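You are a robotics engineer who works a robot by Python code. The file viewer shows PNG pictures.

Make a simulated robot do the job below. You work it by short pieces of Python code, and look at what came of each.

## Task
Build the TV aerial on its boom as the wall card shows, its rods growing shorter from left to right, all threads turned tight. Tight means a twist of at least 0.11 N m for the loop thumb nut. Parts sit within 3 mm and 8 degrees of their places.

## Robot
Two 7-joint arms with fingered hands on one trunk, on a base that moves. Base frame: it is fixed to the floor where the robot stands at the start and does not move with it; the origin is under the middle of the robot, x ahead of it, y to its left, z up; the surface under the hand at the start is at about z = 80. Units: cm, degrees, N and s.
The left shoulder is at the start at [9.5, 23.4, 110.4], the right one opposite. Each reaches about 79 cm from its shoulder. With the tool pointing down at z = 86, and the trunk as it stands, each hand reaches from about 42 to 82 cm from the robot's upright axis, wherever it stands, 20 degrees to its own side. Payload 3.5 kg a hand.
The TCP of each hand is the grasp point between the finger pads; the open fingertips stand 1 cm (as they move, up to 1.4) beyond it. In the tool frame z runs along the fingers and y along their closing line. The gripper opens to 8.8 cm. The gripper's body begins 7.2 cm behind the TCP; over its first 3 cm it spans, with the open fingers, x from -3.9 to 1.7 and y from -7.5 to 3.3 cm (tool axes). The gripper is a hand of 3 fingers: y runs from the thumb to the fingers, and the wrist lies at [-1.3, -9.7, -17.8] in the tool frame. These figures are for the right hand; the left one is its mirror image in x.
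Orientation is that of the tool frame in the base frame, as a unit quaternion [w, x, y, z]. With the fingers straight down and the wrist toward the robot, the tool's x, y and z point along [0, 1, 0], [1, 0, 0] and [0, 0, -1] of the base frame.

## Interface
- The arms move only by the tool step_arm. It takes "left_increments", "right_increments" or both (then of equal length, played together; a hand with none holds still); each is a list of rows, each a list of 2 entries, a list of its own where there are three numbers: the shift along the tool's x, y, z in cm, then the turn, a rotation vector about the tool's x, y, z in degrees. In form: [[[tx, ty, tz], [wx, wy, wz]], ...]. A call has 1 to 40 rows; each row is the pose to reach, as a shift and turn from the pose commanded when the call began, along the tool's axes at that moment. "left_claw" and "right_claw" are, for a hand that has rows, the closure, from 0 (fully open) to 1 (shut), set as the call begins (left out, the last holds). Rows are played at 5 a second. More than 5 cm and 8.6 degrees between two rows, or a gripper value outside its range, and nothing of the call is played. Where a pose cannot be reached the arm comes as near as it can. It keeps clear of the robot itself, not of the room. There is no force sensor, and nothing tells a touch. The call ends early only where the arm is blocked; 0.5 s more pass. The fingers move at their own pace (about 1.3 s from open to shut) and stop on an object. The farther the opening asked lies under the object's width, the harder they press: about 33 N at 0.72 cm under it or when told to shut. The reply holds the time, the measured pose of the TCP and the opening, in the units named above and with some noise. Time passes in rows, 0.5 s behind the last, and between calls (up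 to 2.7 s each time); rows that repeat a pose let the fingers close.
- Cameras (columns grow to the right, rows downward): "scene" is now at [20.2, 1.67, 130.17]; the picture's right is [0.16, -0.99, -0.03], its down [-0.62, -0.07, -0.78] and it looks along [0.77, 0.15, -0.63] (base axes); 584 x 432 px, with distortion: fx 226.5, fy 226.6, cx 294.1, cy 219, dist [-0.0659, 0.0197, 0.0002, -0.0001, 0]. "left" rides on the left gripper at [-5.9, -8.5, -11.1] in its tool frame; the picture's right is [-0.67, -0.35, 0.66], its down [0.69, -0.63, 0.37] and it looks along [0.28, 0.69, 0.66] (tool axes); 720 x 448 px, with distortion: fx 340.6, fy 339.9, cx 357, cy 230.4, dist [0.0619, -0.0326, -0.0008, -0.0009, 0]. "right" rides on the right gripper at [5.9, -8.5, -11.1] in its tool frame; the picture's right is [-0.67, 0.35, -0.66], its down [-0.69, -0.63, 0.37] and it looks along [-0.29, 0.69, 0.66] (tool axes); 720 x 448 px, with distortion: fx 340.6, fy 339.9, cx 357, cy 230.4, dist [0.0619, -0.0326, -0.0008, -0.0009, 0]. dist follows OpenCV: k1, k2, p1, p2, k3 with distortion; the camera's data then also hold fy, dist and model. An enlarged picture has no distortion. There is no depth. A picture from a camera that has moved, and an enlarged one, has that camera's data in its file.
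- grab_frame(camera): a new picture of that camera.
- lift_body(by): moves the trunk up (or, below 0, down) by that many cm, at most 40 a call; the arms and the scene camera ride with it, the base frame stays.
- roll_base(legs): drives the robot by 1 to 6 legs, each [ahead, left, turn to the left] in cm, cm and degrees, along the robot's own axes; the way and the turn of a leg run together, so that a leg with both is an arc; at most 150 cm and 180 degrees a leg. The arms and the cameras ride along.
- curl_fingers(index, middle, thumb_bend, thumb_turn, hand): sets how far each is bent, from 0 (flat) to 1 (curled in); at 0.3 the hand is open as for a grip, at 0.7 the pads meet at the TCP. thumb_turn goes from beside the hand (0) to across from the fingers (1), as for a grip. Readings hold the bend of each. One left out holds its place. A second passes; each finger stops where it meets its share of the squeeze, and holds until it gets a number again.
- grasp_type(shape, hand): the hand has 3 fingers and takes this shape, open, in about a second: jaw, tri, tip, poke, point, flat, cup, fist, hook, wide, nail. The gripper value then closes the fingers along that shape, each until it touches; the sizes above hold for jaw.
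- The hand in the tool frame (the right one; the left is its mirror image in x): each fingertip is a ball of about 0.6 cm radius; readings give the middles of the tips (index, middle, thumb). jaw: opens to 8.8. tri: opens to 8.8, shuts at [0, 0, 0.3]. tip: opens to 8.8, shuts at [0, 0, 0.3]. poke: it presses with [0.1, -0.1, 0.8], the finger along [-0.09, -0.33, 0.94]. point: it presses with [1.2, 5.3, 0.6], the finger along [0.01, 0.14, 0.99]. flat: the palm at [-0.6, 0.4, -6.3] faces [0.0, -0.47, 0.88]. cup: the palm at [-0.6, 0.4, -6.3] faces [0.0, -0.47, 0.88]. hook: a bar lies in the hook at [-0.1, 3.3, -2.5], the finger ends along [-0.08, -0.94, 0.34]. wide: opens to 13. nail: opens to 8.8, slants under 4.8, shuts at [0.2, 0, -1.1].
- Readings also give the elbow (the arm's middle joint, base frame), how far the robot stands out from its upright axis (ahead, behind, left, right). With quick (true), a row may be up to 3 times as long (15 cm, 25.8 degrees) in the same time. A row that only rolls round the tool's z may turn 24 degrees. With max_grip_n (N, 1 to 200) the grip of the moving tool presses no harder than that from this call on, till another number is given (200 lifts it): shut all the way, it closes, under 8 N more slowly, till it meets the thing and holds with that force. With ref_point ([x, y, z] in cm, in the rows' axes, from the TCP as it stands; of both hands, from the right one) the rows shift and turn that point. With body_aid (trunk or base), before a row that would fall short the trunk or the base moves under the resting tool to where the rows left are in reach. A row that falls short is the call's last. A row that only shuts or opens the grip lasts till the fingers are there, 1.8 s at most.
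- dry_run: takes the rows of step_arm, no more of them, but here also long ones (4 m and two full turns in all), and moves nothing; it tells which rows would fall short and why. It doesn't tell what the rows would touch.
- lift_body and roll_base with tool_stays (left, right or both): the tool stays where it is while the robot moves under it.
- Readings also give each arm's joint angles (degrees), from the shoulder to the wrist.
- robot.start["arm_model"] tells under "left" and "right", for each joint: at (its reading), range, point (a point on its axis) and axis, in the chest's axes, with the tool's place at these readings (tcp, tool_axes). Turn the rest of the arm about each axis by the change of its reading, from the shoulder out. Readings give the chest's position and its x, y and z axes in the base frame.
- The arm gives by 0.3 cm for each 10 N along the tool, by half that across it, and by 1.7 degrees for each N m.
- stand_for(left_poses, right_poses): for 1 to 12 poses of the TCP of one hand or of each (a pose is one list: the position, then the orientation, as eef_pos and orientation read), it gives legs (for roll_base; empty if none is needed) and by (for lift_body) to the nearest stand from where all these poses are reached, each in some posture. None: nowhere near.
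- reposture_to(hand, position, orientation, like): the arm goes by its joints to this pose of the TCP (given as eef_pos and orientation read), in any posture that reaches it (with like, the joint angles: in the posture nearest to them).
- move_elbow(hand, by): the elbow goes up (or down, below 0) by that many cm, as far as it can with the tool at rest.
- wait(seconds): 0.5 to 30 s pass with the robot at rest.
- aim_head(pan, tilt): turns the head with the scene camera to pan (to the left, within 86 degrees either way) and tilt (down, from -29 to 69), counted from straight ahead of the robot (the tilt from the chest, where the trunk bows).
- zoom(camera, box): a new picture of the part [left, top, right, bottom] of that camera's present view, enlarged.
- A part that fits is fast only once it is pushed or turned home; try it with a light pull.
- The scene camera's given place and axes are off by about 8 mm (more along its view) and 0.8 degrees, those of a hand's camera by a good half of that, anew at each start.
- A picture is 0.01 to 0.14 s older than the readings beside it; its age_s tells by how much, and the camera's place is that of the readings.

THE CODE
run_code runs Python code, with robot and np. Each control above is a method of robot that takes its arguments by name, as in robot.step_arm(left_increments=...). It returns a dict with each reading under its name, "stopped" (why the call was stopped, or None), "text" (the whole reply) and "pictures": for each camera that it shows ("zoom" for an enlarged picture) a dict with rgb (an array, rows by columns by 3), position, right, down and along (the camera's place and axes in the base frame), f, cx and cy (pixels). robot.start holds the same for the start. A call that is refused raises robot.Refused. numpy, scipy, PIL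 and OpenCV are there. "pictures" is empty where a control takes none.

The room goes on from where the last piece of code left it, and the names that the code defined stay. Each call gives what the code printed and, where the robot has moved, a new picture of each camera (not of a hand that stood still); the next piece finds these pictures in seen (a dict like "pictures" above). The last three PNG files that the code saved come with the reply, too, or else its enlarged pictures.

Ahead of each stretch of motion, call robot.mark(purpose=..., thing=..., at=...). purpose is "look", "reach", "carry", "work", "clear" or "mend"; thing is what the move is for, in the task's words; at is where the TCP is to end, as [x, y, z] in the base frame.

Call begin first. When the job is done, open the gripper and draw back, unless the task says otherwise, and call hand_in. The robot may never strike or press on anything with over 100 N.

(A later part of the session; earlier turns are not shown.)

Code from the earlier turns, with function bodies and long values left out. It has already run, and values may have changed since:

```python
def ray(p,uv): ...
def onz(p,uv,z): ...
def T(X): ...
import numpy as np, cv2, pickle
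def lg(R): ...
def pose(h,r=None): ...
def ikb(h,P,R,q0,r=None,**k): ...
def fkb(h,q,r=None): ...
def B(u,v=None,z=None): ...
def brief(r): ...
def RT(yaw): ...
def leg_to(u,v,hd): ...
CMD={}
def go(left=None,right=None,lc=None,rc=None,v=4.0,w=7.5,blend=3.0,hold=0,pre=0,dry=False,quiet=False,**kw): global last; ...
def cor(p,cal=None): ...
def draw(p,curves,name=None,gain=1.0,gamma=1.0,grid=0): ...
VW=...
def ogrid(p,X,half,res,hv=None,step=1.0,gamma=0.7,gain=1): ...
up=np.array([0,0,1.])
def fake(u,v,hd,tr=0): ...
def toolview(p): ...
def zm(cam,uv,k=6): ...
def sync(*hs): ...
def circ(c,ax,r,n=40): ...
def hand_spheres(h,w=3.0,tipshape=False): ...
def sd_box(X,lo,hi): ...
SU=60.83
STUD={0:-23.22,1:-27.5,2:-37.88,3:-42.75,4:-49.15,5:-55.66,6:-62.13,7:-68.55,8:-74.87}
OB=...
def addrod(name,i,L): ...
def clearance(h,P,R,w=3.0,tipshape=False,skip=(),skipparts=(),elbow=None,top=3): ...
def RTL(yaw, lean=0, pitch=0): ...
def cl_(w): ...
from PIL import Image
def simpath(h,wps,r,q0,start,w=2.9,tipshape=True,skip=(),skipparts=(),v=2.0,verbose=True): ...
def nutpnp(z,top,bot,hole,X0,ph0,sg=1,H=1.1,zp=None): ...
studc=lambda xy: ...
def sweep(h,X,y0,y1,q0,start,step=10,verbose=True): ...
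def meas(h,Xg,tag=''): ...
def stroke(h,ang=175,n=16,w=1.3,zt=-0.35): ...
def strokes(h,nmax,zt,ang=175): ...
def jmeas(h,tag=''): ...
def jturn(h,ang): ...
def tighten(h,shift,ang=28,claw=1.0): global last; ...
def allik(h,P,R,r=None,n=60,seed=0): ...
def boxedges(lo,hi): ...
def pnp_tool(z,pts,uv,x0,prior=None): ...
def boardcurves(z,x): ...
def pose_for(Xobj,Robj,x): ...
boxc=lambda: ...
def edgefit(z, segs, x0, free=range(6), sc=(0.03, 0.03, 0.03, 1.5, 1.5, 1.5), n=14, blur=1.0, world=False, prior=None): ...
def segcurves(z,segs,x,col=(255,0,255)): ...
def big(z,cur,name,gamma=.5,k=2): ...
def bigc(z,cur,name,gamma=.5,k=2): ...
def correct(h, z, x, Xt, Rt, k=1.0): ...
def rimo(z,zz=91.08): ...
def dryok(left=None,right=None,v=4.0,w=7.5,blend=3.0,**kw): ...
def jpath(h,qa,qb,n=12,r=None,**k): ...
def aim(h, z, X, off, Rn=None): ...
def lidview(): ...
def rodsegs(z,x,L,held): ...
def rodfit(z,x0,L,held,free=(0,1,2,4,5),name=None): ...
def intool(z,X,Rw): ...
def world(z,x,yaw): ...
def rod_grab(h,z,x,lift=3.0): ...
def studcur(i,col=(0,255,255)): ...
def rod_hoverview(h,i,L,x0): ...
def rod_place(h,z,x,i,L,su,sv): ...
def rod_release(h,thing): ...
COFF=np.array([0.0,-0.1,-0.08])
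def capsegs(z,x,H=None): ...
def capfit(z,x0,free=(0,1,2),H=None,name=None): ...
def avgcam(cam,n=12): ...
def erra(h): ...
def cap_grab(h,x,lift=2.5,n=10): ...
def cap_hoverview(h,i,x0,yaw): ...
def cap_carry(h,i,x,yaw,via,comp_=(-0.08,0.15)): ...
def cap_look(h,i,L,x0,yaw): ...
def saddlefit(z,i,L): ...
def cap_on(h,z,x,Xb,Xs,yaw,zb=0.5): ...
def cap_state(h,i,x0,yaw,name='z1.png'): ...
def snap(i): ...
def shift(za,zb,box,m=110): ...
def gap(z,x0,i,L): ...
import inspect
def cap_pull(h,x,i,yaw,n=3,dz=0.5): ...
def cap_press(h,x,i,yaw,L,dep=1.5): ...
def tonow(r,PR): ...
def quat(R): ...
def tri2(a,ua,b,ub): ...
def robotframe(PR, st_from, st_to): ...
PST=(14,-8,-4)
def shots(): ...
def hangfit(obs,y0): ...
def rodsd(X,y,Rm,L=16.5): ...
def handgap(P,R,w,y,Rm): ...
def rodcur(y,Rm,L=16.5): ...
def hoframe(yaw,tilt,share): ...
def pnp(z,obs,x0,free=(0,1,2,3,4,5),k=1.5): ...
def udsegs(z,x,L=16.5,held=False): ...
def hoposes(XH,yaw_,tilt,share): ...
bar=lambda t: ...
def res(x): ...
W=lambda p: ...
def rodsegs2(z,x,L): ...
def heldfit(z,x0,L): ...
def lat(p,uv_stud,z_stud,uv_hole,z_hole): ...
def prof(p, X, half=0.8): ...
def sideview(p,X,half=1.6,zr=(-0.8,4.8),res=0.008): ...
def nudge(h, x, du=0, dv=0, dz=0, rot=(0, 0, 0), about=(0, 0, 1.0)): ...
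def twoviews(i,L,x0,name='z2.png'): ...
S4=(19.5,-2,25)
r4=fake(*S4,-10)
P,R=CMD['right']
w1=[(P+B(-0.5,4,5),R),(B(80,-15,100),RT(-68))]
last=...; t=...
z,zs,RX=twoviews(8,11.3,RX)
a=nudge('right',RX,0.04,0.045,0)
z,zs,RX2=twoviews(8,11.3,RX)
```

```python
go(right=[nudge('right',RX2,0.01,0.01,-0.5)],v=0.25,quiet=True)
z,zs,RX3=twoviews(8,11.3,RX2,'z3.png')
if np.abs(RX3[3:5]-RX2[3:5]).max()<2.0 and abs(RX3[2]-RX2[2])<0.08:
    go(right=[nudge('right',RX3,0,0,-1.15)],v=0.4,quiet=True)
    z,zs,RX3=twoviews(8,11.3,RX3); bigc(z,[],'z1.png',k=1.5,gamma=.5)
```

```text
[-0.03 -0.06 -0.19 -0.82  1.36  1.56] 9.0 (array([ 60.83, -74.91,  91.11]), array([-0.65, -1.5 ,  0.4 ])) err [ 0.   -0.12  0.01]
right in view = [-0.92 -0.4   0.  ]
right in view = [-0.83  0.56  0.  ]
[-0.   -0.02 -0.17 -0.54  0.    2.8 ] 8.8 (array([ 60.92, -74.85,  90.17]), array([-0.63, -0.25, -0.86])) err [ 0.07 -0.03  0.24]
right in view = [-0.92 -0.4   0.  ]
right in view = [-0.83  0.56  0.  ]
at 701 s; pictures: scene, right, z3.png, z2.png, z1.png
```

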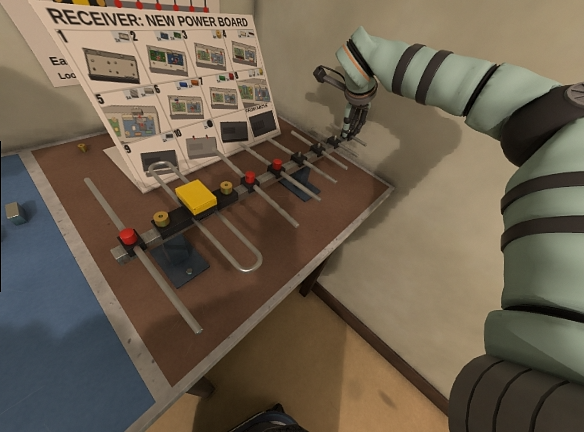

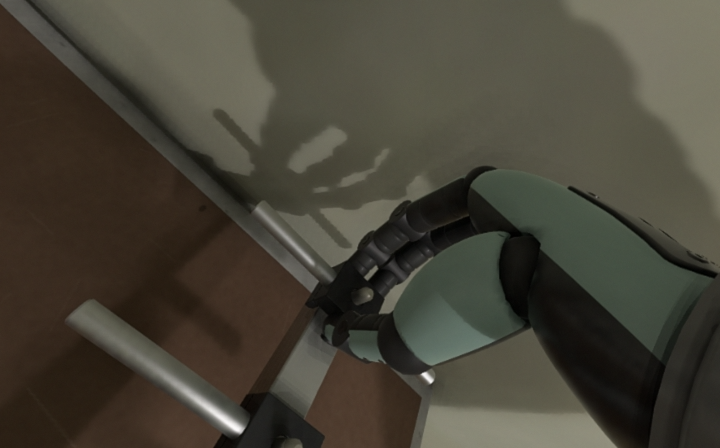

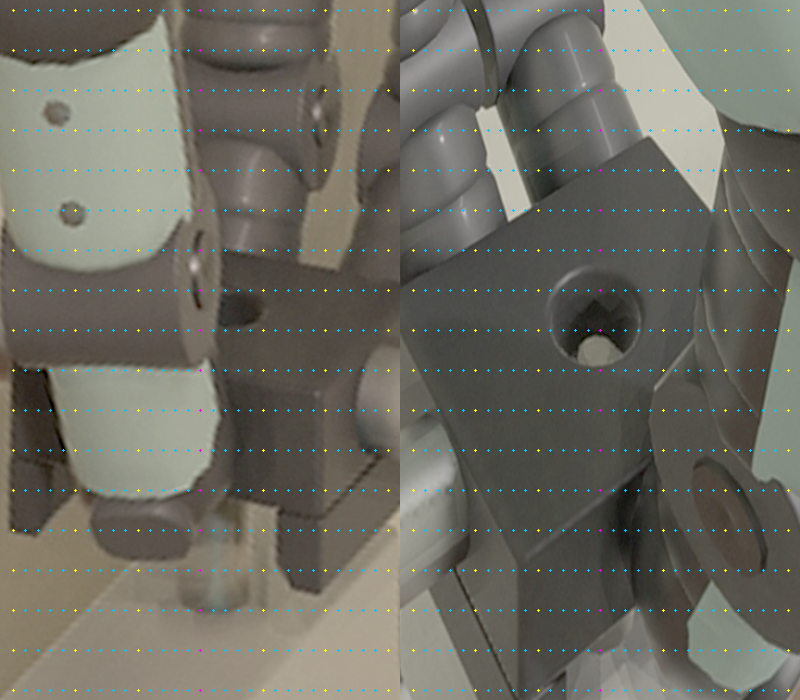

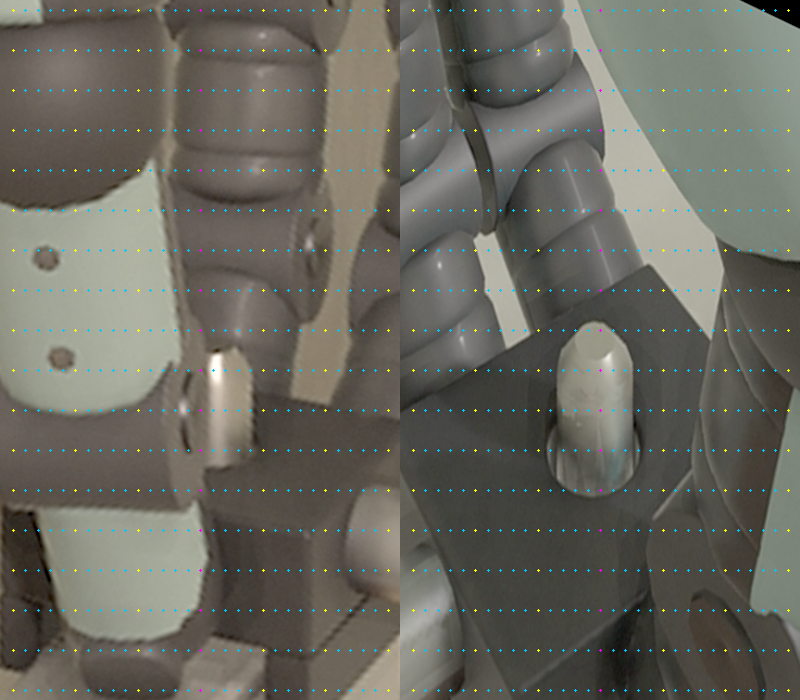

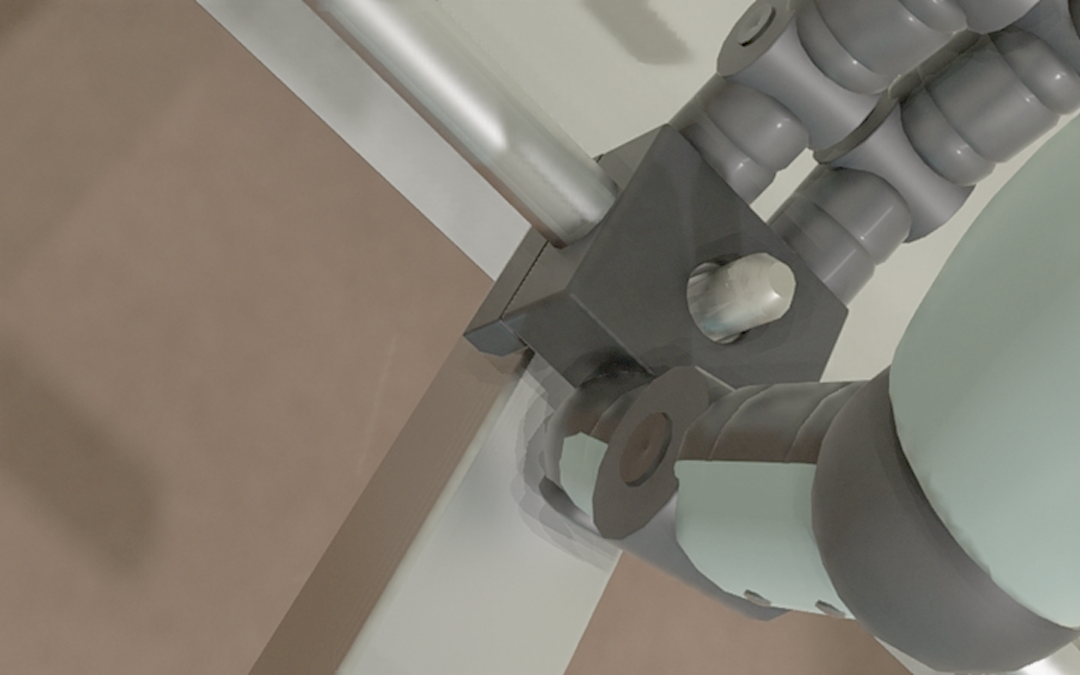

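```python
rod_release('right','11 cm rod')
P,R=CMD['right']
go(right=[(P+up*3.0,R)],rc=cl_(3.2),pre=2,v=1.5,quiet=True); addrod('rod8',8,11.3)
z=zm('right',(310,315),3.0); a=draw(z,[],gamma=.5)
zs=zm('scene',(330,150),7); Image.fromarray(np.hstack([a[:432],draw(zs,[],gamma=.6)[:432]])).save('z1.png')
Image.fromarray(np.vstack([np.hstack([draw(VW['RZ1'],[],gamma=.55),draw(VW['RZ2'],[],gamma=.55)]),np.hstack([draw(VW['RZ3'],[],gamma=.55),draw(VW['RV'],[],gamma=.55)])])).save('z2.png')
```

```text
at 703 s; pictures: scene, right, z1.png, z2.png
```

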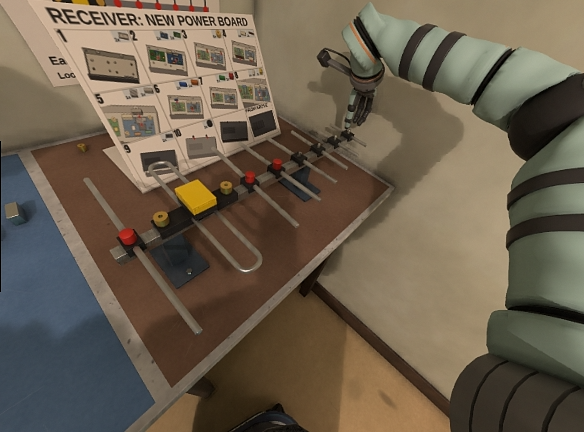

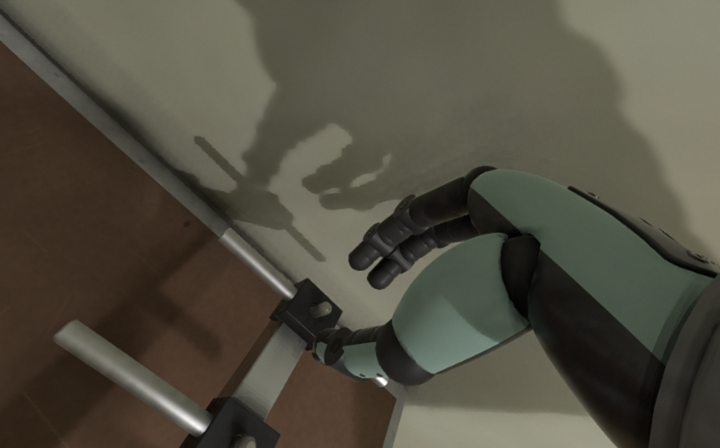

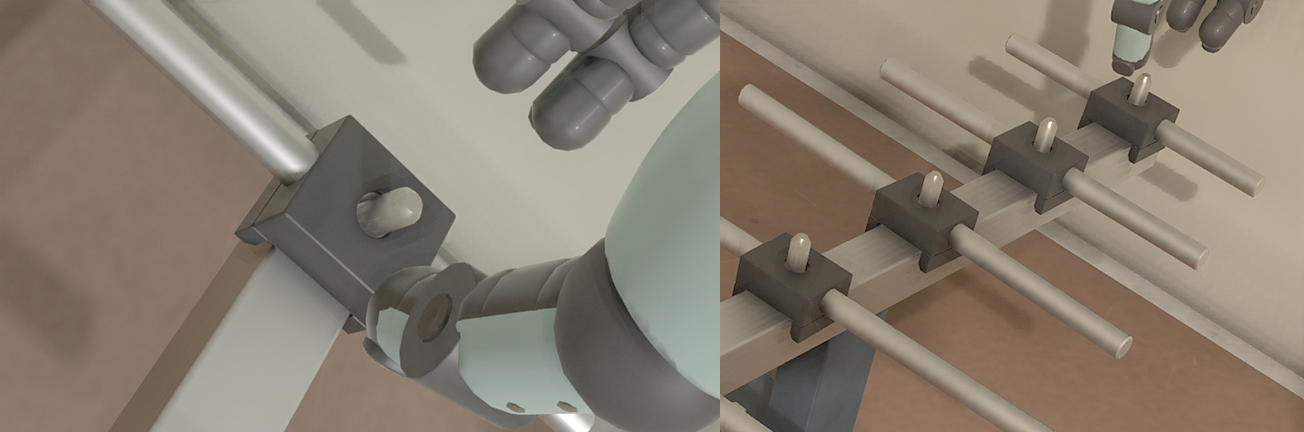

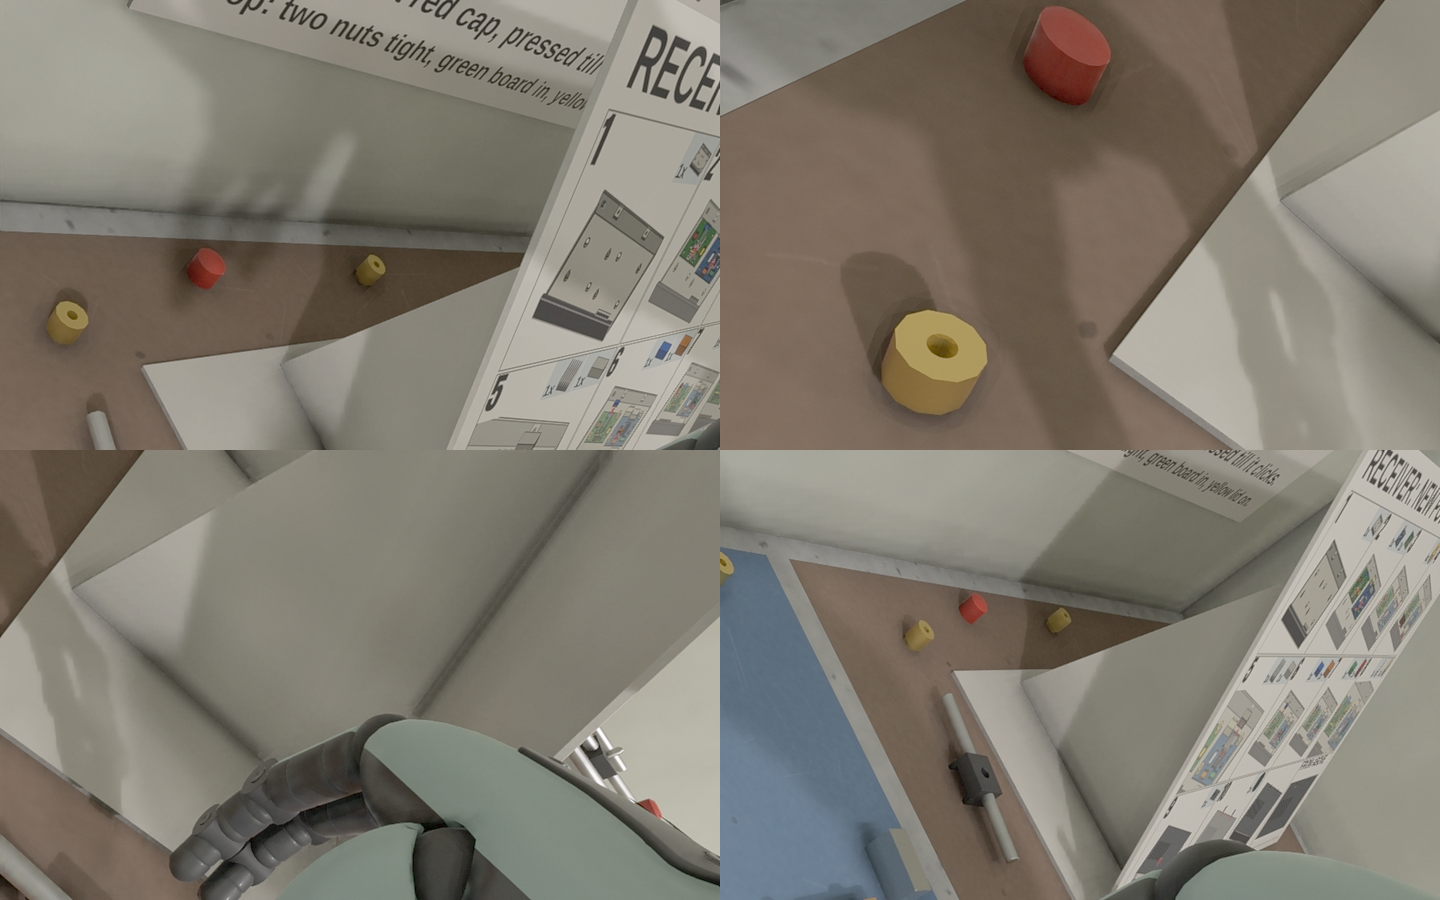

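```python
a1,a2,a3,a4=[cor(VW[k]) for k in ('RZ1','RZ2','RZ3','RV')]
print('F',T(onz(a1,(209,263),81.27)),T(onz(a2,(355,35),81.27)),T(tri2(a1,(209,263),a2,(355,35))[0]))
print('gusset foot',T(onz(a1,(281,364),80.3)),T(onz(a2,(561,201),80.3)),T(onz(a4,(302,228),80.3)),'along',T(onz(a3,(262,305),80.3)))
print('base corner',T(onz(a1,(142,366),80.3)),T(onz(a2,(391,356),80.3)))
def onv(p,uv,v):
    o,d=ray(p,uv); return T(o+d*(v-T(o)[1])/T(d)[1])
print('gusset edge',onv(a1,(519,267),-37.4),onv(a3,(312,0),-37.4),onv(a4,(560,135),-37.4),'joint',onv(a3,(415,262),-37.6),onv(a3,(605,0),-37.4))
print('wall foot',[T(onz(a1,uv,80.0)) for uv in ((0,201),(260,218),(525,238))],[T(onz(a4,uv,80)) for uv in ((0,77),(460,162))])
print('mat edge',[T(onz(a1,uv,80.0)) for uv in ((0,231),(520,254))],T(onz(a2,(0,114),80)),T(onz(a2,(238,0),80)))
Image.fromarray(np.hstack([draw(VW['SR'],[],gamma=.6)[:432],draw(VW['LS'],[],gamma=.6)[:432]])).save('z1.png')
def edgepts(p,uvs,p2,uv2):
    # intersect rays of p with the plane through p2's line uv2[0]-uv2[1]
    o2,d1=ray(p2,uv2[0]); _,d2=ray(p2,uv2[1]); n=np.cross(d1,d2)
    return [T(o+d*((o2-o)@n)/(d@n)) for o,d in (ray(p,uv) for uv in uvs)]
print(T(a1['position']),T(a4['position']),T(cor(VW['SR'])['position']))
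```

```text
F [102.69 -34.71  81.27] [103.05 -35.19  81.27] [102.91 -34.96  81.24]
gusset foot [ 97.17 -37.17  80.3 ] [ 97.36 -37.34  80.3 ] [ 97.57 -37.75  80.3 ] along [ 85.72 -38.13  80.3 ]
base corner [ 97.75 -28.75  80.3 ] [ 98.02 -28.97  80.3 ]
gusset edge [ 92.86 -37.4   95.13] [ 94.54 -37.4   90.31] [ 92.11 -37.4   97.51] joint [ 84.04 -37.6   87.5 ] [ 88.91 -37.4   96.14]
wall foot [array([106.61, -25.87,  80.  ]), array([106.71, -41.35,  80.  ]), array([106.63, -70.66,  80.  ])] [array([106.46, -12.43,  80.  ]), array([107.02, -80.75,  80.  ])]
mat edge [array([105.03, -25.2 ,  80.  ]), array([105.03, -68.5 ,  80.  ])] [105.32 -28.17  80.  ] [105.37 -34.86  80.  ]
[ 80.77  -4.36 111.85] [ 74.18  32.51 110.91] [ 47.15  -2.84 115.91]
at 703 s; pictures: z1.png
```

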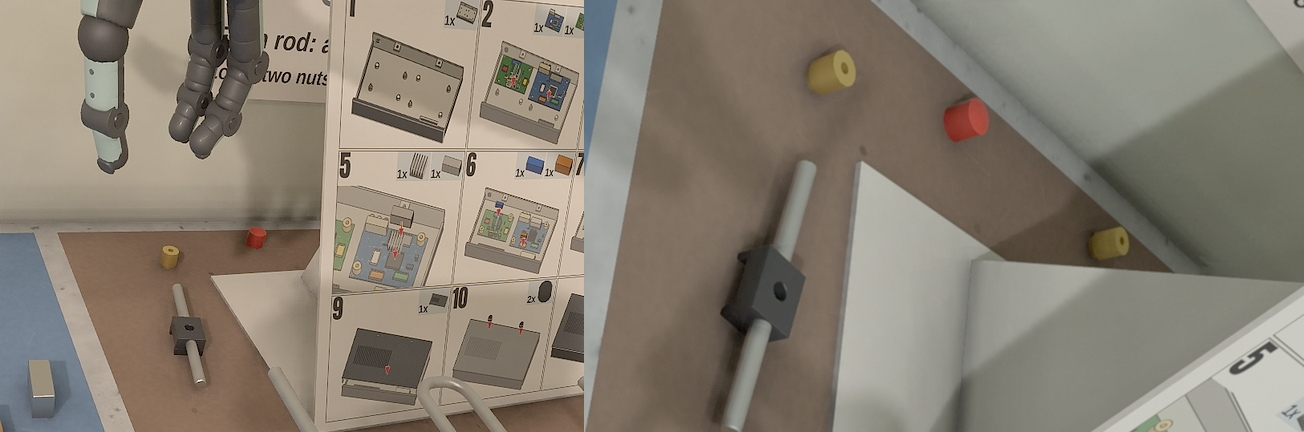

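```python
def sd_gusset(X):
    # triangle (80.5,80.3)-(97.4,80.3)-(91.0,101.5) in u,z; 0.6 thick at v -37.3..-37.9
    p=X[:,[0,2]]; Vx=np.array([[79.3,80.3],[97.5,80.3],[91.2,101.5]]); d=np.full(len(X),99.); ins=np.ones(len(X),bool)
    for k in range(3):
        a,b=Vx[k],Vx[(k+1)%3]; e=b-a; t=np.clip((p-a)@e/(e@e),0,1); d=np.minimum(d,np.linalg.norm(p-a-t[:,None]*e,axis=1)); ins&=(e[0]*(p[:,1]-a[1])-e[1]*(p[:,0]-a[0]))>0
    d=np.where(ins,0,d); dv=np.maximum(np.maximum(X[:,1]+37.2,-38.2-X[:,1]),0); return np.hypot(d,dv)
OB['gusset']=sd_gusset; OB['backwall']=lambda X:106.7-X[:,0]
XF_=B(102.95,-35.0,81.27)
keep=('card','gusset','backwall','brass','cardbase','table')
def capgrasp(X,R): return X-up*0.42-R@np.array([0,-0.1,0.3])     # tip centres 0.42 under the cap's top
res_=[]
for yw in range(-70,31,10):
    for lean in range(0,56,5):
        for pitch in (-20,-10,0,10):
            R=RTL(yw,lean,pitch); P=capgrasp(XF_,R)
            cl=clearance('right',P,R,2.7,True,skip=[k for k in OB if k not in keep],top=6)
            cl=[c for c in cl if not (c[1]=='table' and c[2].endswith('tip'))]
            wr_=T(P+R@np.array([-1.3,-9.7,-17.8])); res_.append((cl[0][0],yw,lean,pitch,cl[:3],wr_.round(0).tolist()))
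res_.sort(reverse=True)
for p_ in (0,-10,-20,10):
    for r_ in [r for r in res_ if r[3]==p_][:6]: print(r_)
```

```text
(0.2, 10, 55, 0, [(0.2, 'backwall', 'index'), (1.19, 'card', 'wrist'), (1.35, 'cardbase', 'thumbtip')], [91.0, -23.0, 92.0])
(0.11, -60, 0, 0, [(0.11, 'card', 'wrist'), (0.58, 'backwall', 'index'), (2.9, 'cardbase', 'thumbtip')], [97.0, -27.0, 99.0])
(0.1, 10, 50, 0, [(0.1, 'card', 'wrist'), (0.17, 'backwall', 'index'), (1.47, 'cardbase', 'thumbtip')], [91.0, -24.0, 93.0])
(0.04, -60, 5, 0, [(0.04, 'backwall', 'camera'), (1.47, 'card', 'wrist'), (2.95, 'cardbase', 'thumbtip')], [98.0, -27.0, 99.0])
(-0.14, -50, 5, 0, [(-0.14, 'backwall', 'index'), (0.04, 'card', 'wrist'), (2.66, 'cardbase', 'thumbtip')], [97.0, -27.0, 99.0])
(-0.35, 0, 55, 0, [(-0.35, 'backwall', 'index'), (1.52, 'cardbase', 'thumbtip'), (3.02, 'brass', 'thenar')], [93.0, -21.0, 92.0])
(0.92, -60, 0, -10, [(0.92, 'card', 'wrist'), (1.09, 'backwall', 'index'), (2.68, 'cardbase', 'thumbtip')], [96.0, -25.0, 97.0])
(0.66, -60, 5, -10, [(0.66, 'backwall', 'index'), (2.18, 'card', 'wrist'), (2.72, 'cardbase', 'thumbtip')], [97.0, -24.0, 97.0])
(0.24, 0, 50, -10, [(0.24, 'backwall', 'index'), (0.32, 'card', 'wrist'), (1.17, 'cardbase', 'thumbtip')], [90.0, -23.0, 92.0])
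(0.17, -50, 10, -10, [(0.17, 'backwall', 'index'), (1.5, 'card', 'wrist'), (2.42, 'cardbase', 'thumbtip')], [96.0, -24.0, 97.0])
(0.17, -50, 5, -10, [(0.17, 'card', 'wrist'), (0.53, 'backwall', 'index'), (2.39, 'cardbase', 'thumbtip')], [95.0, -25.0, 97.0])
(0.12, -60, 10, -10, [(0.12, 'backwall', 'index'), (2.76, 'cardbase', 'thumbtip'), (3.49, 'card', 'wrist')], [98.0, -23.0, 97.0])
(1.43, -60, 0, -20, [(1.43, 'backwall', 'index'), (2.31, 'cardbase', 'thumbtip'), (2.46, 'card', 'wrist')], [94.0, -22.0, 95.0])
(1.12, -60, 5, -20, [(1.12, 'backwall', 'index'), (2.37, 'cardbase', 'thumbtip'), (3.5, 'card', 'wrist')], [95.0, -22.0, 95.0])
(0.93, -50, 5, -20, [(0.93, 'backwall', 'index'), (1.09, 'card', 'wrist'), (1.96, 'cardbase', 'thumbtip')], [93.0, -23.0, 95.0])
(0.75, -60, 10, -20, [(0.75, 'backwall', 'index'), (2.43, 'cardbase', 'thumbtip'), (3.91, 'brass', 'thenar')], [96.0, -21.0, 95.0])
(0.67, -50, 10, -20, [(0.67, 'backwall', 'index'), (2.0, 'cardbase', 'thumbtip'), (2.22, 'card', 'wrist')], [94.0, -23.0, 95.0])
(0.41, -50, 15, -20, [(0.41, 'backwall', 'index'), (2.05, 'cardbase', 'thumbtip'), (3.38, 'card', 'wrist')], [95.0, -22.0, 94.0])
(0.03, 20, 55, 10, [(0.03, 'backwall', 'middle'), (1.3, 'card', 'wrist'), (1.6, 'cardbase', 'thumbtip')], [92.0, -23.0, 93.0])
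(-0.05, 20, 50, 10, [(-0.05, 'backwall', 'middle'), (0.3, 'card', 'wrist'), (1.76, 'cardbase', 'thumbtip')], [92.0, -24.0, 94.0])
(-0.19, -60, 0, 10, [(-0.19, 'backwall', 'camera'), (0.64, 'card', 'wrist'), (3.03, 'cardbase', 'thumbtip')], [99.0, -30.0, 100.0])
(-0.42, 10, 55, 10, [(-0.42, 'backwall', 'middle'), (1.75, 'cardbase', 'thumbtip'), (3.22, 'brass', 'thenar')], [94.0, -21.0, 93.0])
(-0.43, -50, 0, 10, [(-0.43, 'backwall', 'index'), (-0.03, 'card', 'wrist'), (2.21, 'gusset', 'wrist')], [98.0, -31.0, 100.0])
(-0.47, 10, 50, 10, [(-0.47, 'backwall', 'middle'), (1.88, 'cardbase', 'thumbtip'), (2.78, 'card', 'wrist')], [94.0, -22.0, 94.0])
at 703 s; pictures: none, as the robot has not moved
```

```python
z=zm('right',(420,235),3.0); c=toolview(z)
C,r_,nm=hand_spheres('right',3.2,False); P,R=z['tcp']
cur=[(circ(P+R@p,cor(z)['along'],q),(0,255,0)) for p,q,n_ in zip(C,r_,nm) if n_ in('index','indextip')]
bigc(z,cur,'z1.png',k=1.5,gamma=.5); print(last['right_fingertips'],last['right_bend'])
zs=zm('scene',(355,85),3.2); cs=cor(zs); P,R=pose('right')
cur=[(circ(P+R@p,cs['along'],q),(0,255,0) if n_ not in('wrist','camera') else (255,0,255)) for p,q,n_ in zip(C,r_,nm) if n_ in('index','wrist','camera','neck','middle')]
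bigc(zs,cur,'z2.png',k=2,gamma=.6)
```

```text
[[0.56, 2.15, 0.32], [-0.91, 2.24, 0.25], [0.02, -2.28, 0.24]] [0.56, 0.55, 0.56, 1.0]
at 703 s; pictures: z1.png, z2.png
```

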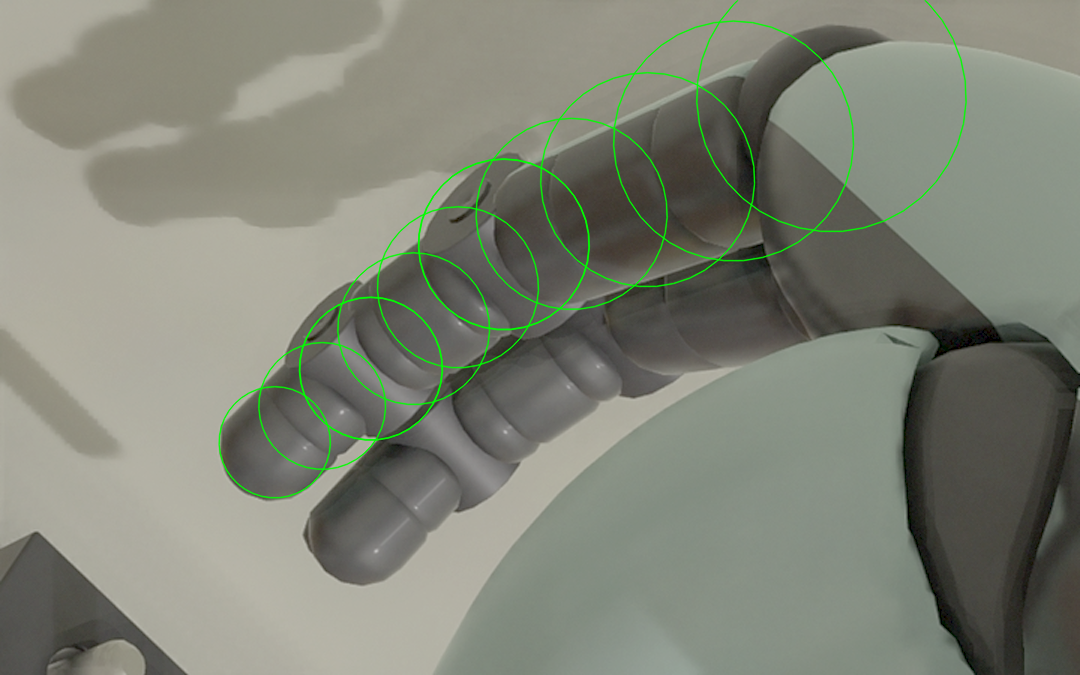

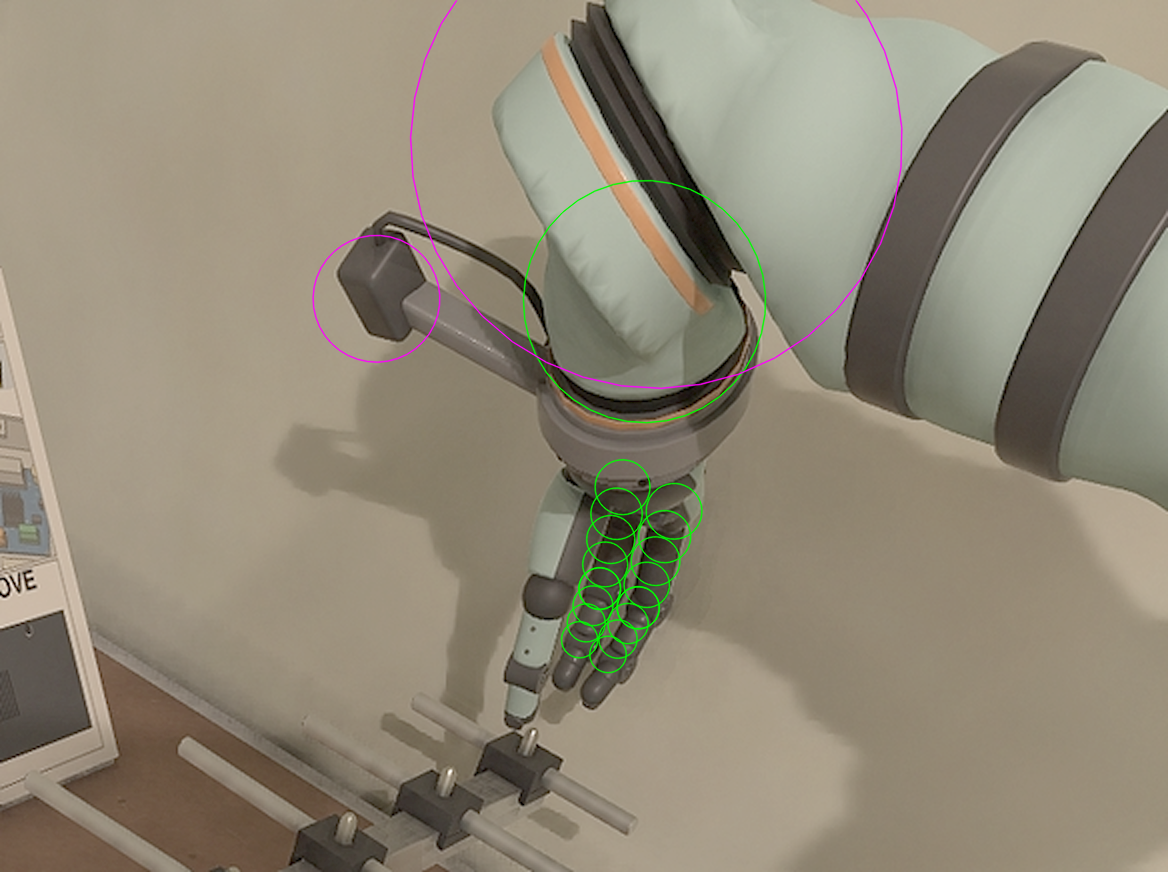

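```python
skipF=[k for k in OB if k not in keep+('lidon','cap0','rod1','loop','nutA')]
def scoreF(h,st,yw,lean,pitch,q0):
    r=fake(*st,-10); R=RTL(yw,lean,pitch); P=capgrasp(XF_,R); q,a,b=ikb(h,P,R,q0,r=r)
    if a+b>0.3: return None
    e=T(fkb(h,q,r)[2][3]); cl=[c for c in clearance(h,P,R,3.0,True,skip=skipF,elbow=e,top=7) if not (c[1]=='table' and c[2].endswith('tip'))]
    return (cl[0][0],st,yw,lean,pitch,cl[:3],q.round(0).astype(int).tolist(),e.round(0).tolist())
for h,sts,q0,yws,leans in (('right',[(19.5,-2,25),(19.5,8,28),(19,10,35),(18.5,8,40),(18.5,14,42)],[120,50,-105,55,-135,115,-95],(-55,-65,-75,-85),(-20,-15,-10,-5,0,5)),
                           ('left',[(19,-20,-10),(18.5,-14,-12),(19,-28,-5)],[110,45,-75,55,95,-70,20],(-55,-65,-75,-85),(-25,-20,-15,-10,-5,0))):
    for st in sts:
        o=[scoreF(h,st,yw,lean,pitch,q0) for yw in yws for lean in leans for pitch in (-5,-12,-20)]; o=sorted([v for v in o if v],reverse=True)
        for p_ in (-5,-12,-20): print(h,[v for v in o if v[4]==p_][:1])
```

```text
right [(-0.61, (19.5, -2, 25), -85, -15, -5, [(-0.61, 'card', 'forearm'), (-0.46, 'backwall', 'camera'), (3.25, 'gusset', 'palm')], [108, 46, -100, 24, -136, 92, -99], [68.0, -26.0, 99.0])]
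right [(0.31, (19.5, -2, 25), -85, -20, -12, [(0.31, 'backwall', 'camera'), (0.44, 'card', 'forearm'), (2.79, 'gusset', 'middle')], [108, 49, -104, 36, -144, 94, -86], [67.0, -28.0, 100.0])]
right [(1.24, (19.5, -2, 25), -65, 0, -20, [(1.24, 'card', 'forearm'), (1.5, 'backwall', 'index'), (2.46, 'cardbase', 'thumbtip')], [109, 47, -109, 34, -143, 89, -110], [68.0, -27.0, 100.0])]
right [(0.16, (19.5, 8, 28), -75, -10, -5, [(0.16, 'card', 'forearm'), (0.35, 'backwall', 'camera'), (3.15, 'cardbase', 'thumbtip')], [102, 58, -96, 19, -128, 78, -117], [68.0, -20.0, 99.0])]
right [(0.97, (19.5, 8, 28), -65, 0, -12, [(0.97, 'backwall', 'camera'), (1.58, 'card', 'forearm'), (2.74, 'cardbase', 'thumbtip')], [103, 57, -101, 21, -131, 77, -125], [68.0, -20.0, 99.0])]
right [(1.68, (19.5, 8, 28), -75, -20, -20, [(1.68, 'card', 'forearm'), (2.16, 'backwall', 'camera'), (2.55, 'cardbase', 'thumb')], [104, 68, -105, 49, -149, 80, -81], [66.0, -25.0, 101.0])]
right [(0.38, (19, 10, 35), -85, -20, -5, [(0.38, 'card', 'forearm'), (0.66, 'backwall', 'camera'), (2.57, 'gusset', 'palm')], [99, 78, -99, 40, -130, 75, -92], [67.0, -22.0, 101.0])]
right [(0.97, (19, 10, 35), -65, 0, -12, [(0.97, 'backwall', 'camera'), (1.66, 'card', 'forearm'), (2.74, 'cardbase', 'thumbtip')], [100, 72, -103, 31, -128, 73, -122], [68.0, -20.0, 100.0])]
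right [(2.13, (19, 10, 35), -75, -20, -20, [(2.13, 'card', 'forearm'), (2.16, 'backwall', 'camera'), (2.55, 'cardbase', 'thumb')], [101, 80, -106, 53, -147, 75, -79], [66.0, -23.0, 102.0])]
right [(0.41, (18.5, 8, 40), -65, 0, -5, [(0.41, 'backwall', 'camera'), (0.41, 'card', 'forearm'), (2.89, 'cardbase', 'thumbtip')], [98, 76, -102, 24, -117, 75, -132], [69.0, -19.0, 100.0])]
right [(0.97, (18.5, 8, 40), -65, 0, -12, [(0.97, 'backwall', 'camera'), (1.27, 'card', 'forearm'), (2.74, 'cardbase', 'thumbtip')], [100, 81, -106, 39, -128, 74, -117], [68.0, -21.0, 101.0])]
right [(1.96, (18.5, 8, 40), -75, -20, -20, [(1.96, 'card', 'forearm'), (2.16, 'backwall', 'camera'), (2.55, 'cardbase', 'thumb')], [101, 87, -110, 58, -146, 76, -76], [66.0, -24.0, 103.0])]
right [(0.66, (18.5, 14, 42), -85, -20, -5, [(0.66, 'backwall', 'camera'), (0.77, 'card', 'wrist'), (2.57, 'gusset', 'palm')], [92, 85, -104, 29, -113, 65, -100], [68.0, -16.0, 100.0])]
right [(1.33, (18.5, 14, 42), -75, -15, -12, [(1.33, 'card', 'wrist'), (1.42, 'backwall', 'camera'), (2.89, 'cardbase', 'thumbtip')], [94, 88, -107, 37, -120, 62, -99], [67.0, -17.0, 101.0])]
right [(2.16, (18.5, 14, 42), -75, -20, -20, [(2.16, 'backwall', 'camera'), (2.55, 'cardbase', 'thumb'), (2.8, 'card', 'wrist')], [96, 90, -111, 48, -136, 63, -79], [66.0, -18.0, 102.0])]
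left [(2.24, (19, -20, -10), -85, -20, -5, [(2.24, 'card', 'wrist'), (2.76, 'backwall', 'middle'), (3.07, 'gusset', 'index')], [102, 38, -57, 22, 122, -65, -54], [71.0, -12.0, 97.0])]
left [(2.56, (19, -20, -10), -85, -20, -12, [(2.56, 'backwall', 'wrist'), (3.09, 'gusset', 'index'), (3.26, 'cardbase', 'thumbtip')], [99, 41, -55, 26, 128, -62, -60], [72.0, -10.0, 96.0])]
left [(2.76, (19, -20, -10), -85, -25, -20, [(2.76, 'gusset', 'index'), (3.03, 'backwall', 'thumbtip'), (3.13, 'cardbase', 'thumb')], [92, 46, -52, 37, 133, -53, -69], [72.0, -7.0, 94.0])]
left [(-0.7, (18.5, -14, -12), -75, -25, -5, [(-0.7, 'card', 'wrist'), (2.62, 'backwall', 'middle'), (2.76, 'cardbase', 'thumbtip')], [103, 35, -62, 27, 104, -52, -36], [70.0, -10.0, 97.0])]
left [(2.46, (18.5, -14, -12), -85, -25, -12, [(2.46, 'gusset', 'index'), (3.14, 'cardbase', 'thumbtip'), (3.15, 'backwall', 'thumbtip')], [103, 31, -53, 11, 125, -58, -69], [70.0, -11.0, 97.0])]
left [(2.76, (18.5, -14, -12), -85, -25, -20, [(2.76, 'gusset', 'index'), (3.03, 'backwall', 'thumbtip'), (3.13, 'cardbase', 'thumb')], [100, 33, -48, 13, 133, -58, -78], [70.0, -10.0, 96.0])]
left [(2.24, (19, -28, -5), -85, -20, -5, [(2.24, 'card', 'wrist'), (2.76, 'backwall', 'middle'), (3.07, 'gusset', 'index')], [100, 41, -57, 27, 126, -67, -56], [71.0, -14.0, 97.0])]
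left [(2.56, (19, -28, -5), -85, -20, -12, [(2.56, 'backwall', 'wrist'), (3.09, 'gusset', 'index'), (3.26, 'cardbase', 'thumbtip')], [98, 43, -55, 28, 133, -66, -63], [71.0, -13.0, 96.0])]
left [(2.76, (19, -28, -5), -85, -25, -20, [(2.76, 'gusset', 'index'), (3.03, 'backwall', 'thumbtip'), (3.13, 'cardbase', 'thumb')], [92, 47, -52, 37, 139, -59, -74], [70.0, -9.0, 94.0])]
at 703 s; pictures: none, as the robot has not moved
```

```python
ims=[ogrid(cor(VW[k]),B(74,25.5,81.0),5.2,0.02,hv=5.2,step=1,gamma=.6) for k in ('RT','LU','LT','SS')]
Image.fromarray(np.vstack([np.hstack(ims[:2]),np.hstack(ims[2:])])).save('z1.png')
for k in ('RT','LU','LT','SS'): print(k,T(cor(VW[k])['position']))
```

```text
RT [ 69.99  38.   107.98]
LU [ 59.44  32.01 113.75]
LT [ 50.17  27.34 113.94]
SS [ 47.15  -2.84 115.91]
at 703 s; pictures: z1.png
```

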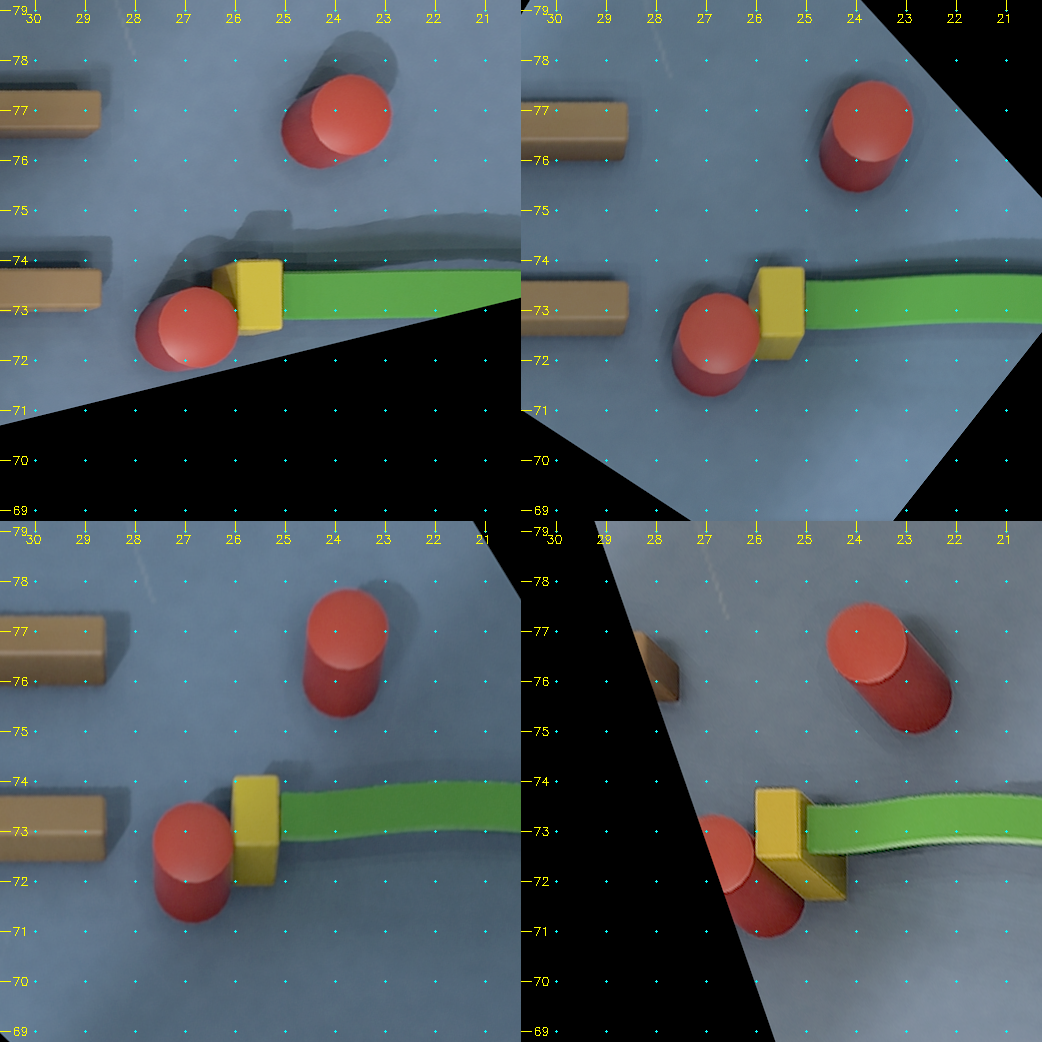

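```python
x_,y_,h_=last['robot x, y, heading']; now=tuple(T([x_,y_,0])[:2])+(h_,)
OB['yplug']=lambda X:sd_box(X,(72.5,25.0,80),(73.95,26.05,81.2)); OB['cable']=lambda X:sd_box(X,(72.6,15,80),(73.9,25,81.5))
OB['rails']=lambda X:np.minimum(sd_box(X,(72.8,28.55,80),(73.8,50,80.95)),sd_box(X,(76.3,28.55,80),(77.4,50,80.95)))
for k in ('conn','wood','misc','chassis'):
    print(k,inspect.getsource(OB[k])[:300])
XB=B(76.7,23.8,81.27); yB=45; RB_=RT(yB); PB=XB-RB_@COFF
print(clearance('right',PB,RB_,2.9,True,top=6))
tv=robotframe((B(72,10,100),RT(28)),S4,now); print(T(tv[0]))
P,R=CMD['right']; w1=[(P+B(0,1.5,4.5),R),(B(64,-52,101),RT(-50)),tv]
q=simpath('right',w1,last,last['right_joint angles'],CMD['right'],w=3.2,tipshape=False)
w2=[(PB+B(-1,-3,9),RB_),(PB+up*1.9,RB_),(PB,RB_)]
q=simpath('right',w2,r4,q,(B(72,10,100),RT(28)),w=2.9)
print(dryok(right=w1+[tonow(r4,p) for p in w2]))
```

```text
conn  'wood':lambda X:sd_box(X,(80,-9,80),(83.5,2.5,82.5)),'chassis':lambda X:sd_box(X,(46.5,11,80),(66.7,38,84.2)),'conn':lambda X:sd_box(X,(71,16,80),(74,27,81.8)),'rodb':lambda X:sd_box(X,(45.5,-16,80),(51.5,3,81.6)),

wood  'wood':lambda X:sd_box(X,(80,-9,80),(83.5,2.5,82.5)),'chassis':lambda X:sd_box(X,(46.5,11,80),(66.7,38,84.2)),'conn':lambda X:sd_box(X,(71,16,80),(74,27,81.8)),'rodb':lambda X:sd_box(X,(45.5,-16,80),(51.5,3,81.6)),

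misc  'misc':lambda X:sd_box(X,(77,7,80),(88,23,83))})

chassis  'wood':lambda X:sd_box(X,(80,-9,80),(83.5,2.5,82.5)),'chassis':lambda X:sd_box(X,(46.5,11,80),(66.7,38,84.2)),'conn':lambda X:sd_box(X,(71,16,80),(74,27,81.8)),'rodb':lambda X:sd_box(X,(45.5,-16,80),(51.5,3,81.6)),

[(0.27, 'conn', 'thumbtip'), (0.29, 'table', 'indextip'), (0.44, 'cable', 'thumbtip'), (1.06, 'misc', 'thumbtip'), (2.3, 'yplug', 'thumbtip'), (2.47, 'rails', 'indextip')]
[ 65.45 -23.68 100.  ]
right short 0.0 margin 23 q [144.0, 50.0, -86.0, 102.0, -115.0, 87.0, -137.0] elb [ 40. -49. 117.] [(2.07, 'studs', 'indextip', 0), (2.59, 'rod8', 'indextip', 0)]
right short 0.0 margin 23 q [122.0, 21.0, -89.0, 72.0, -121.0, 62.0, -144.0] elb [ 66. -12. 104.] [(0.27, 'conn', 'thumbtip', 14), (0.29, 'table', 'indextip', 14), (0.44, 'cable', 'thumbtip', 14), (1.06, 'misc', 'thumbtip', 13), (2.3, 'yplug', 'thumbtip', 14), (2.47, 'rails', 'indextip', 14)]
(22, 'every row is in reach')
at 703 s; pictures: scene
```

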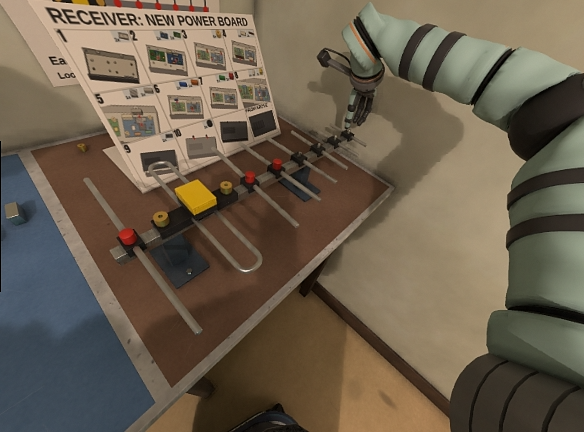

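```python
yB=55; RB_=RT(yB); PB=XB-RB_@COFF
OB.pop('conn',None)
robot.mark(purpose='reach',thing='red cap',at=[float(v) for v in PB])
go(right=w1,quiet=True)
last=robot.grasp_type(shape='tip',hand='right'); last=robot.grasp_type(shape='tip',hand='left')
last=robot.roll_base(legs=[leg_to(*S4)]); sync(); brief(last)
w2=[(PB+B(-1,-3,9),RB_),(PB+up*1.9,RB_)]
n,t=dryok(right=w2+[(PB,RB_)]); print(t)
if t.startswith('every'):
    go(right=w2,rc=cl_(2.8),v=3.0,max_grip_n=200)
    z=zm('right',(330,305),3.5); x,s=capfit(z,intool(z,XB,RB_)*np.array([1,1,1,0,0,0]),free=(0,1),name='z1.png'); print(x,s,world(z,x,yB))
    x2,s2=capfit(z,x,free=(0,1,2)); print(x2,s2)
```

```text
t=711.2 stop=None
 left: T=[ 66.28  39.38 103.06] rot=[-0.  -0.3  9.3] w=8.38 q=[146, 103, -91, 113, 125, -97, 70] elb=[ 32.  51. 110.]
 right: T=[ 72.14   9.72 100.04] rot=[-0.2 -0.  27.5] w=8.26 q=[144, 50, -85, 102, -115, 89, -137] elb=[ 62. -25. 117.]
 base T=[19.92 -1.73] hd=24.9 chest=[28.18 -0.17 97.8 ] cx=[0.8429, 0.388, -0.3729] travel=[-7.5, 38.0] out=[59.2, 25.5, 57.6, 35.1]
every row is in reach
t=714.1 stop=None
 left: T=[ 66.21  39.23 103.12] rot=[-0.  -0.3  9.3] w=8.38 q=[146, 103, -91, 113, 125, -97, 70] elb=[ 32.  51. 110.]
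 right: T=[76.97 23.94 83.3 ] rot=[ 0.1  0.1 54.9] w=2.55 q=[123, 24, -86, 74, -114, 61, -158] elb=[ 66. -13. 104.]
 base T=[19.92 -1.74] hd=24.8 chest=[28.18 -0.19 97.81] cx=[0.843, 0.3877, -0.3729] travel=[-7.5, 38.0] out=[64.5, 25.5, 57.6, 29.7]
  err right [0.21 0.06 0.21] [ 0.02  0.11 -0.15]
[-0.01 -0.3   1.94  0.    0.    0.  ] 10.229004036671943 (array([76.71, 23.7 , 81.27]), array([-0.12,  0.04, -0.18]))
[-0.05 -0.24  2.05  0.    0.    0.  ] 10.349669088564848
at 714 s; pictures: scene, right, left, z1.png
```

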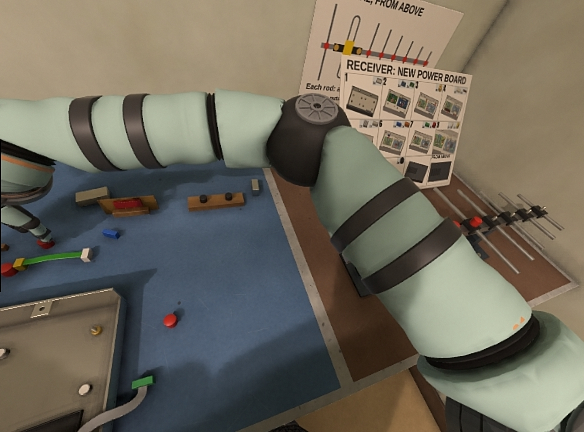

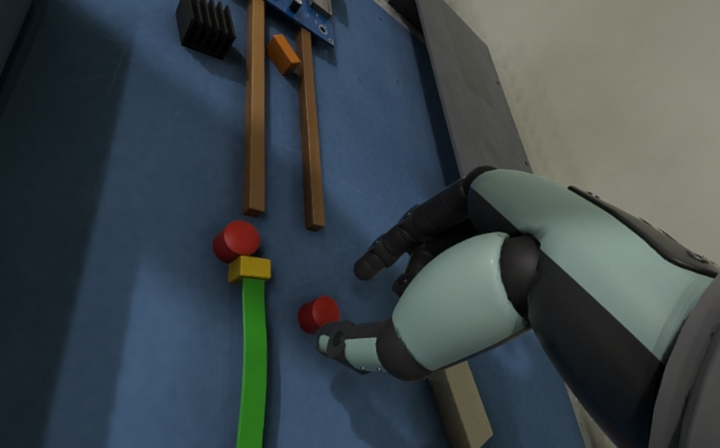

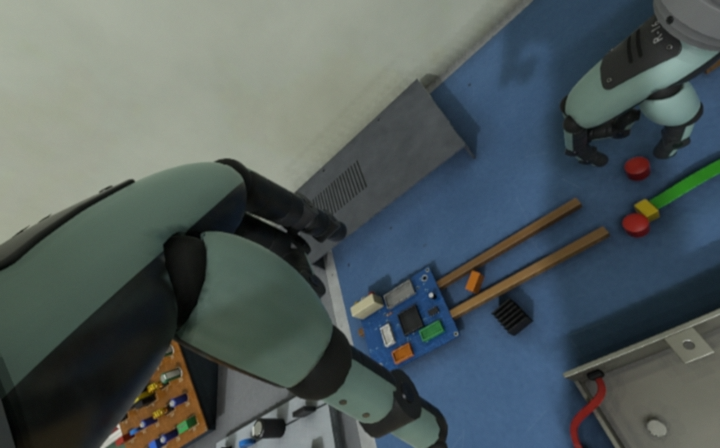

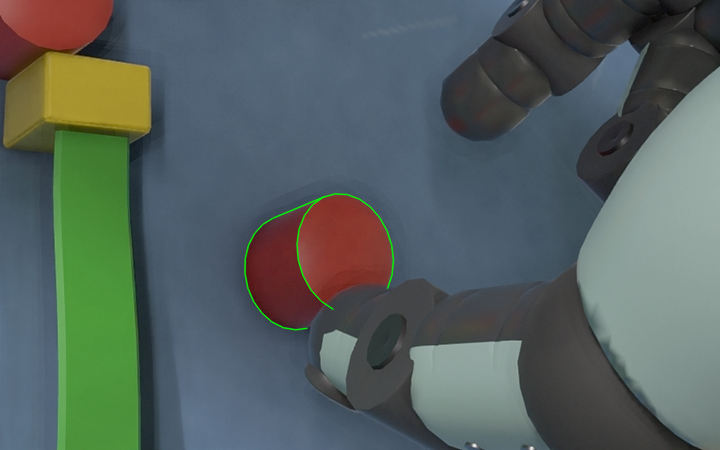

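```python
VW['RC2']=zm('right',(250,240),4)
z,xB=cap_grab('right',0.4*x+0.6*x2)
x_,y_,h_=last['robot x, y, heading']; now=tuple(T([x_,y_,0])[:2])+(h_,)
LST=(20,-11,-24); rL=fake(*LST,-10)
park=(B(44,-67,103),RT(-55)); tvr=robotframe(park,LST,now); print('park now',T(tvr[0]),lg(tvr[1]@RT(0).T))
tvl=robotframe((B(66,-36,102),RT(-62)),LST,now); print('left travel now',T(tvl[0]),lg(tvl[1]@RT(0).T))
XC=onz(cor(VW['RC2']),(330,215),81.27); Image.fromarray(ogrid(cor(VW['RC2']),B(73,26.5,81.27),3,0.01,step=.5,gamma=.6)).save('z1.png')
```

```text
[[0.0, 1.19, 0.35], [0.01, -1.28, 0.2]] 1.23
held [ 0.09 -0.05 -0.19  2.48  0.4   0.  ] 10.3
park now [ 77.86 -20.57 103.  ] [ 0.   0.  -6.2]
left travel now [ 69.03  16.4  102.  ] [  0.    0.  -13.2]
at 718 s; pictures: scene, right, z3.png, z1.png
```

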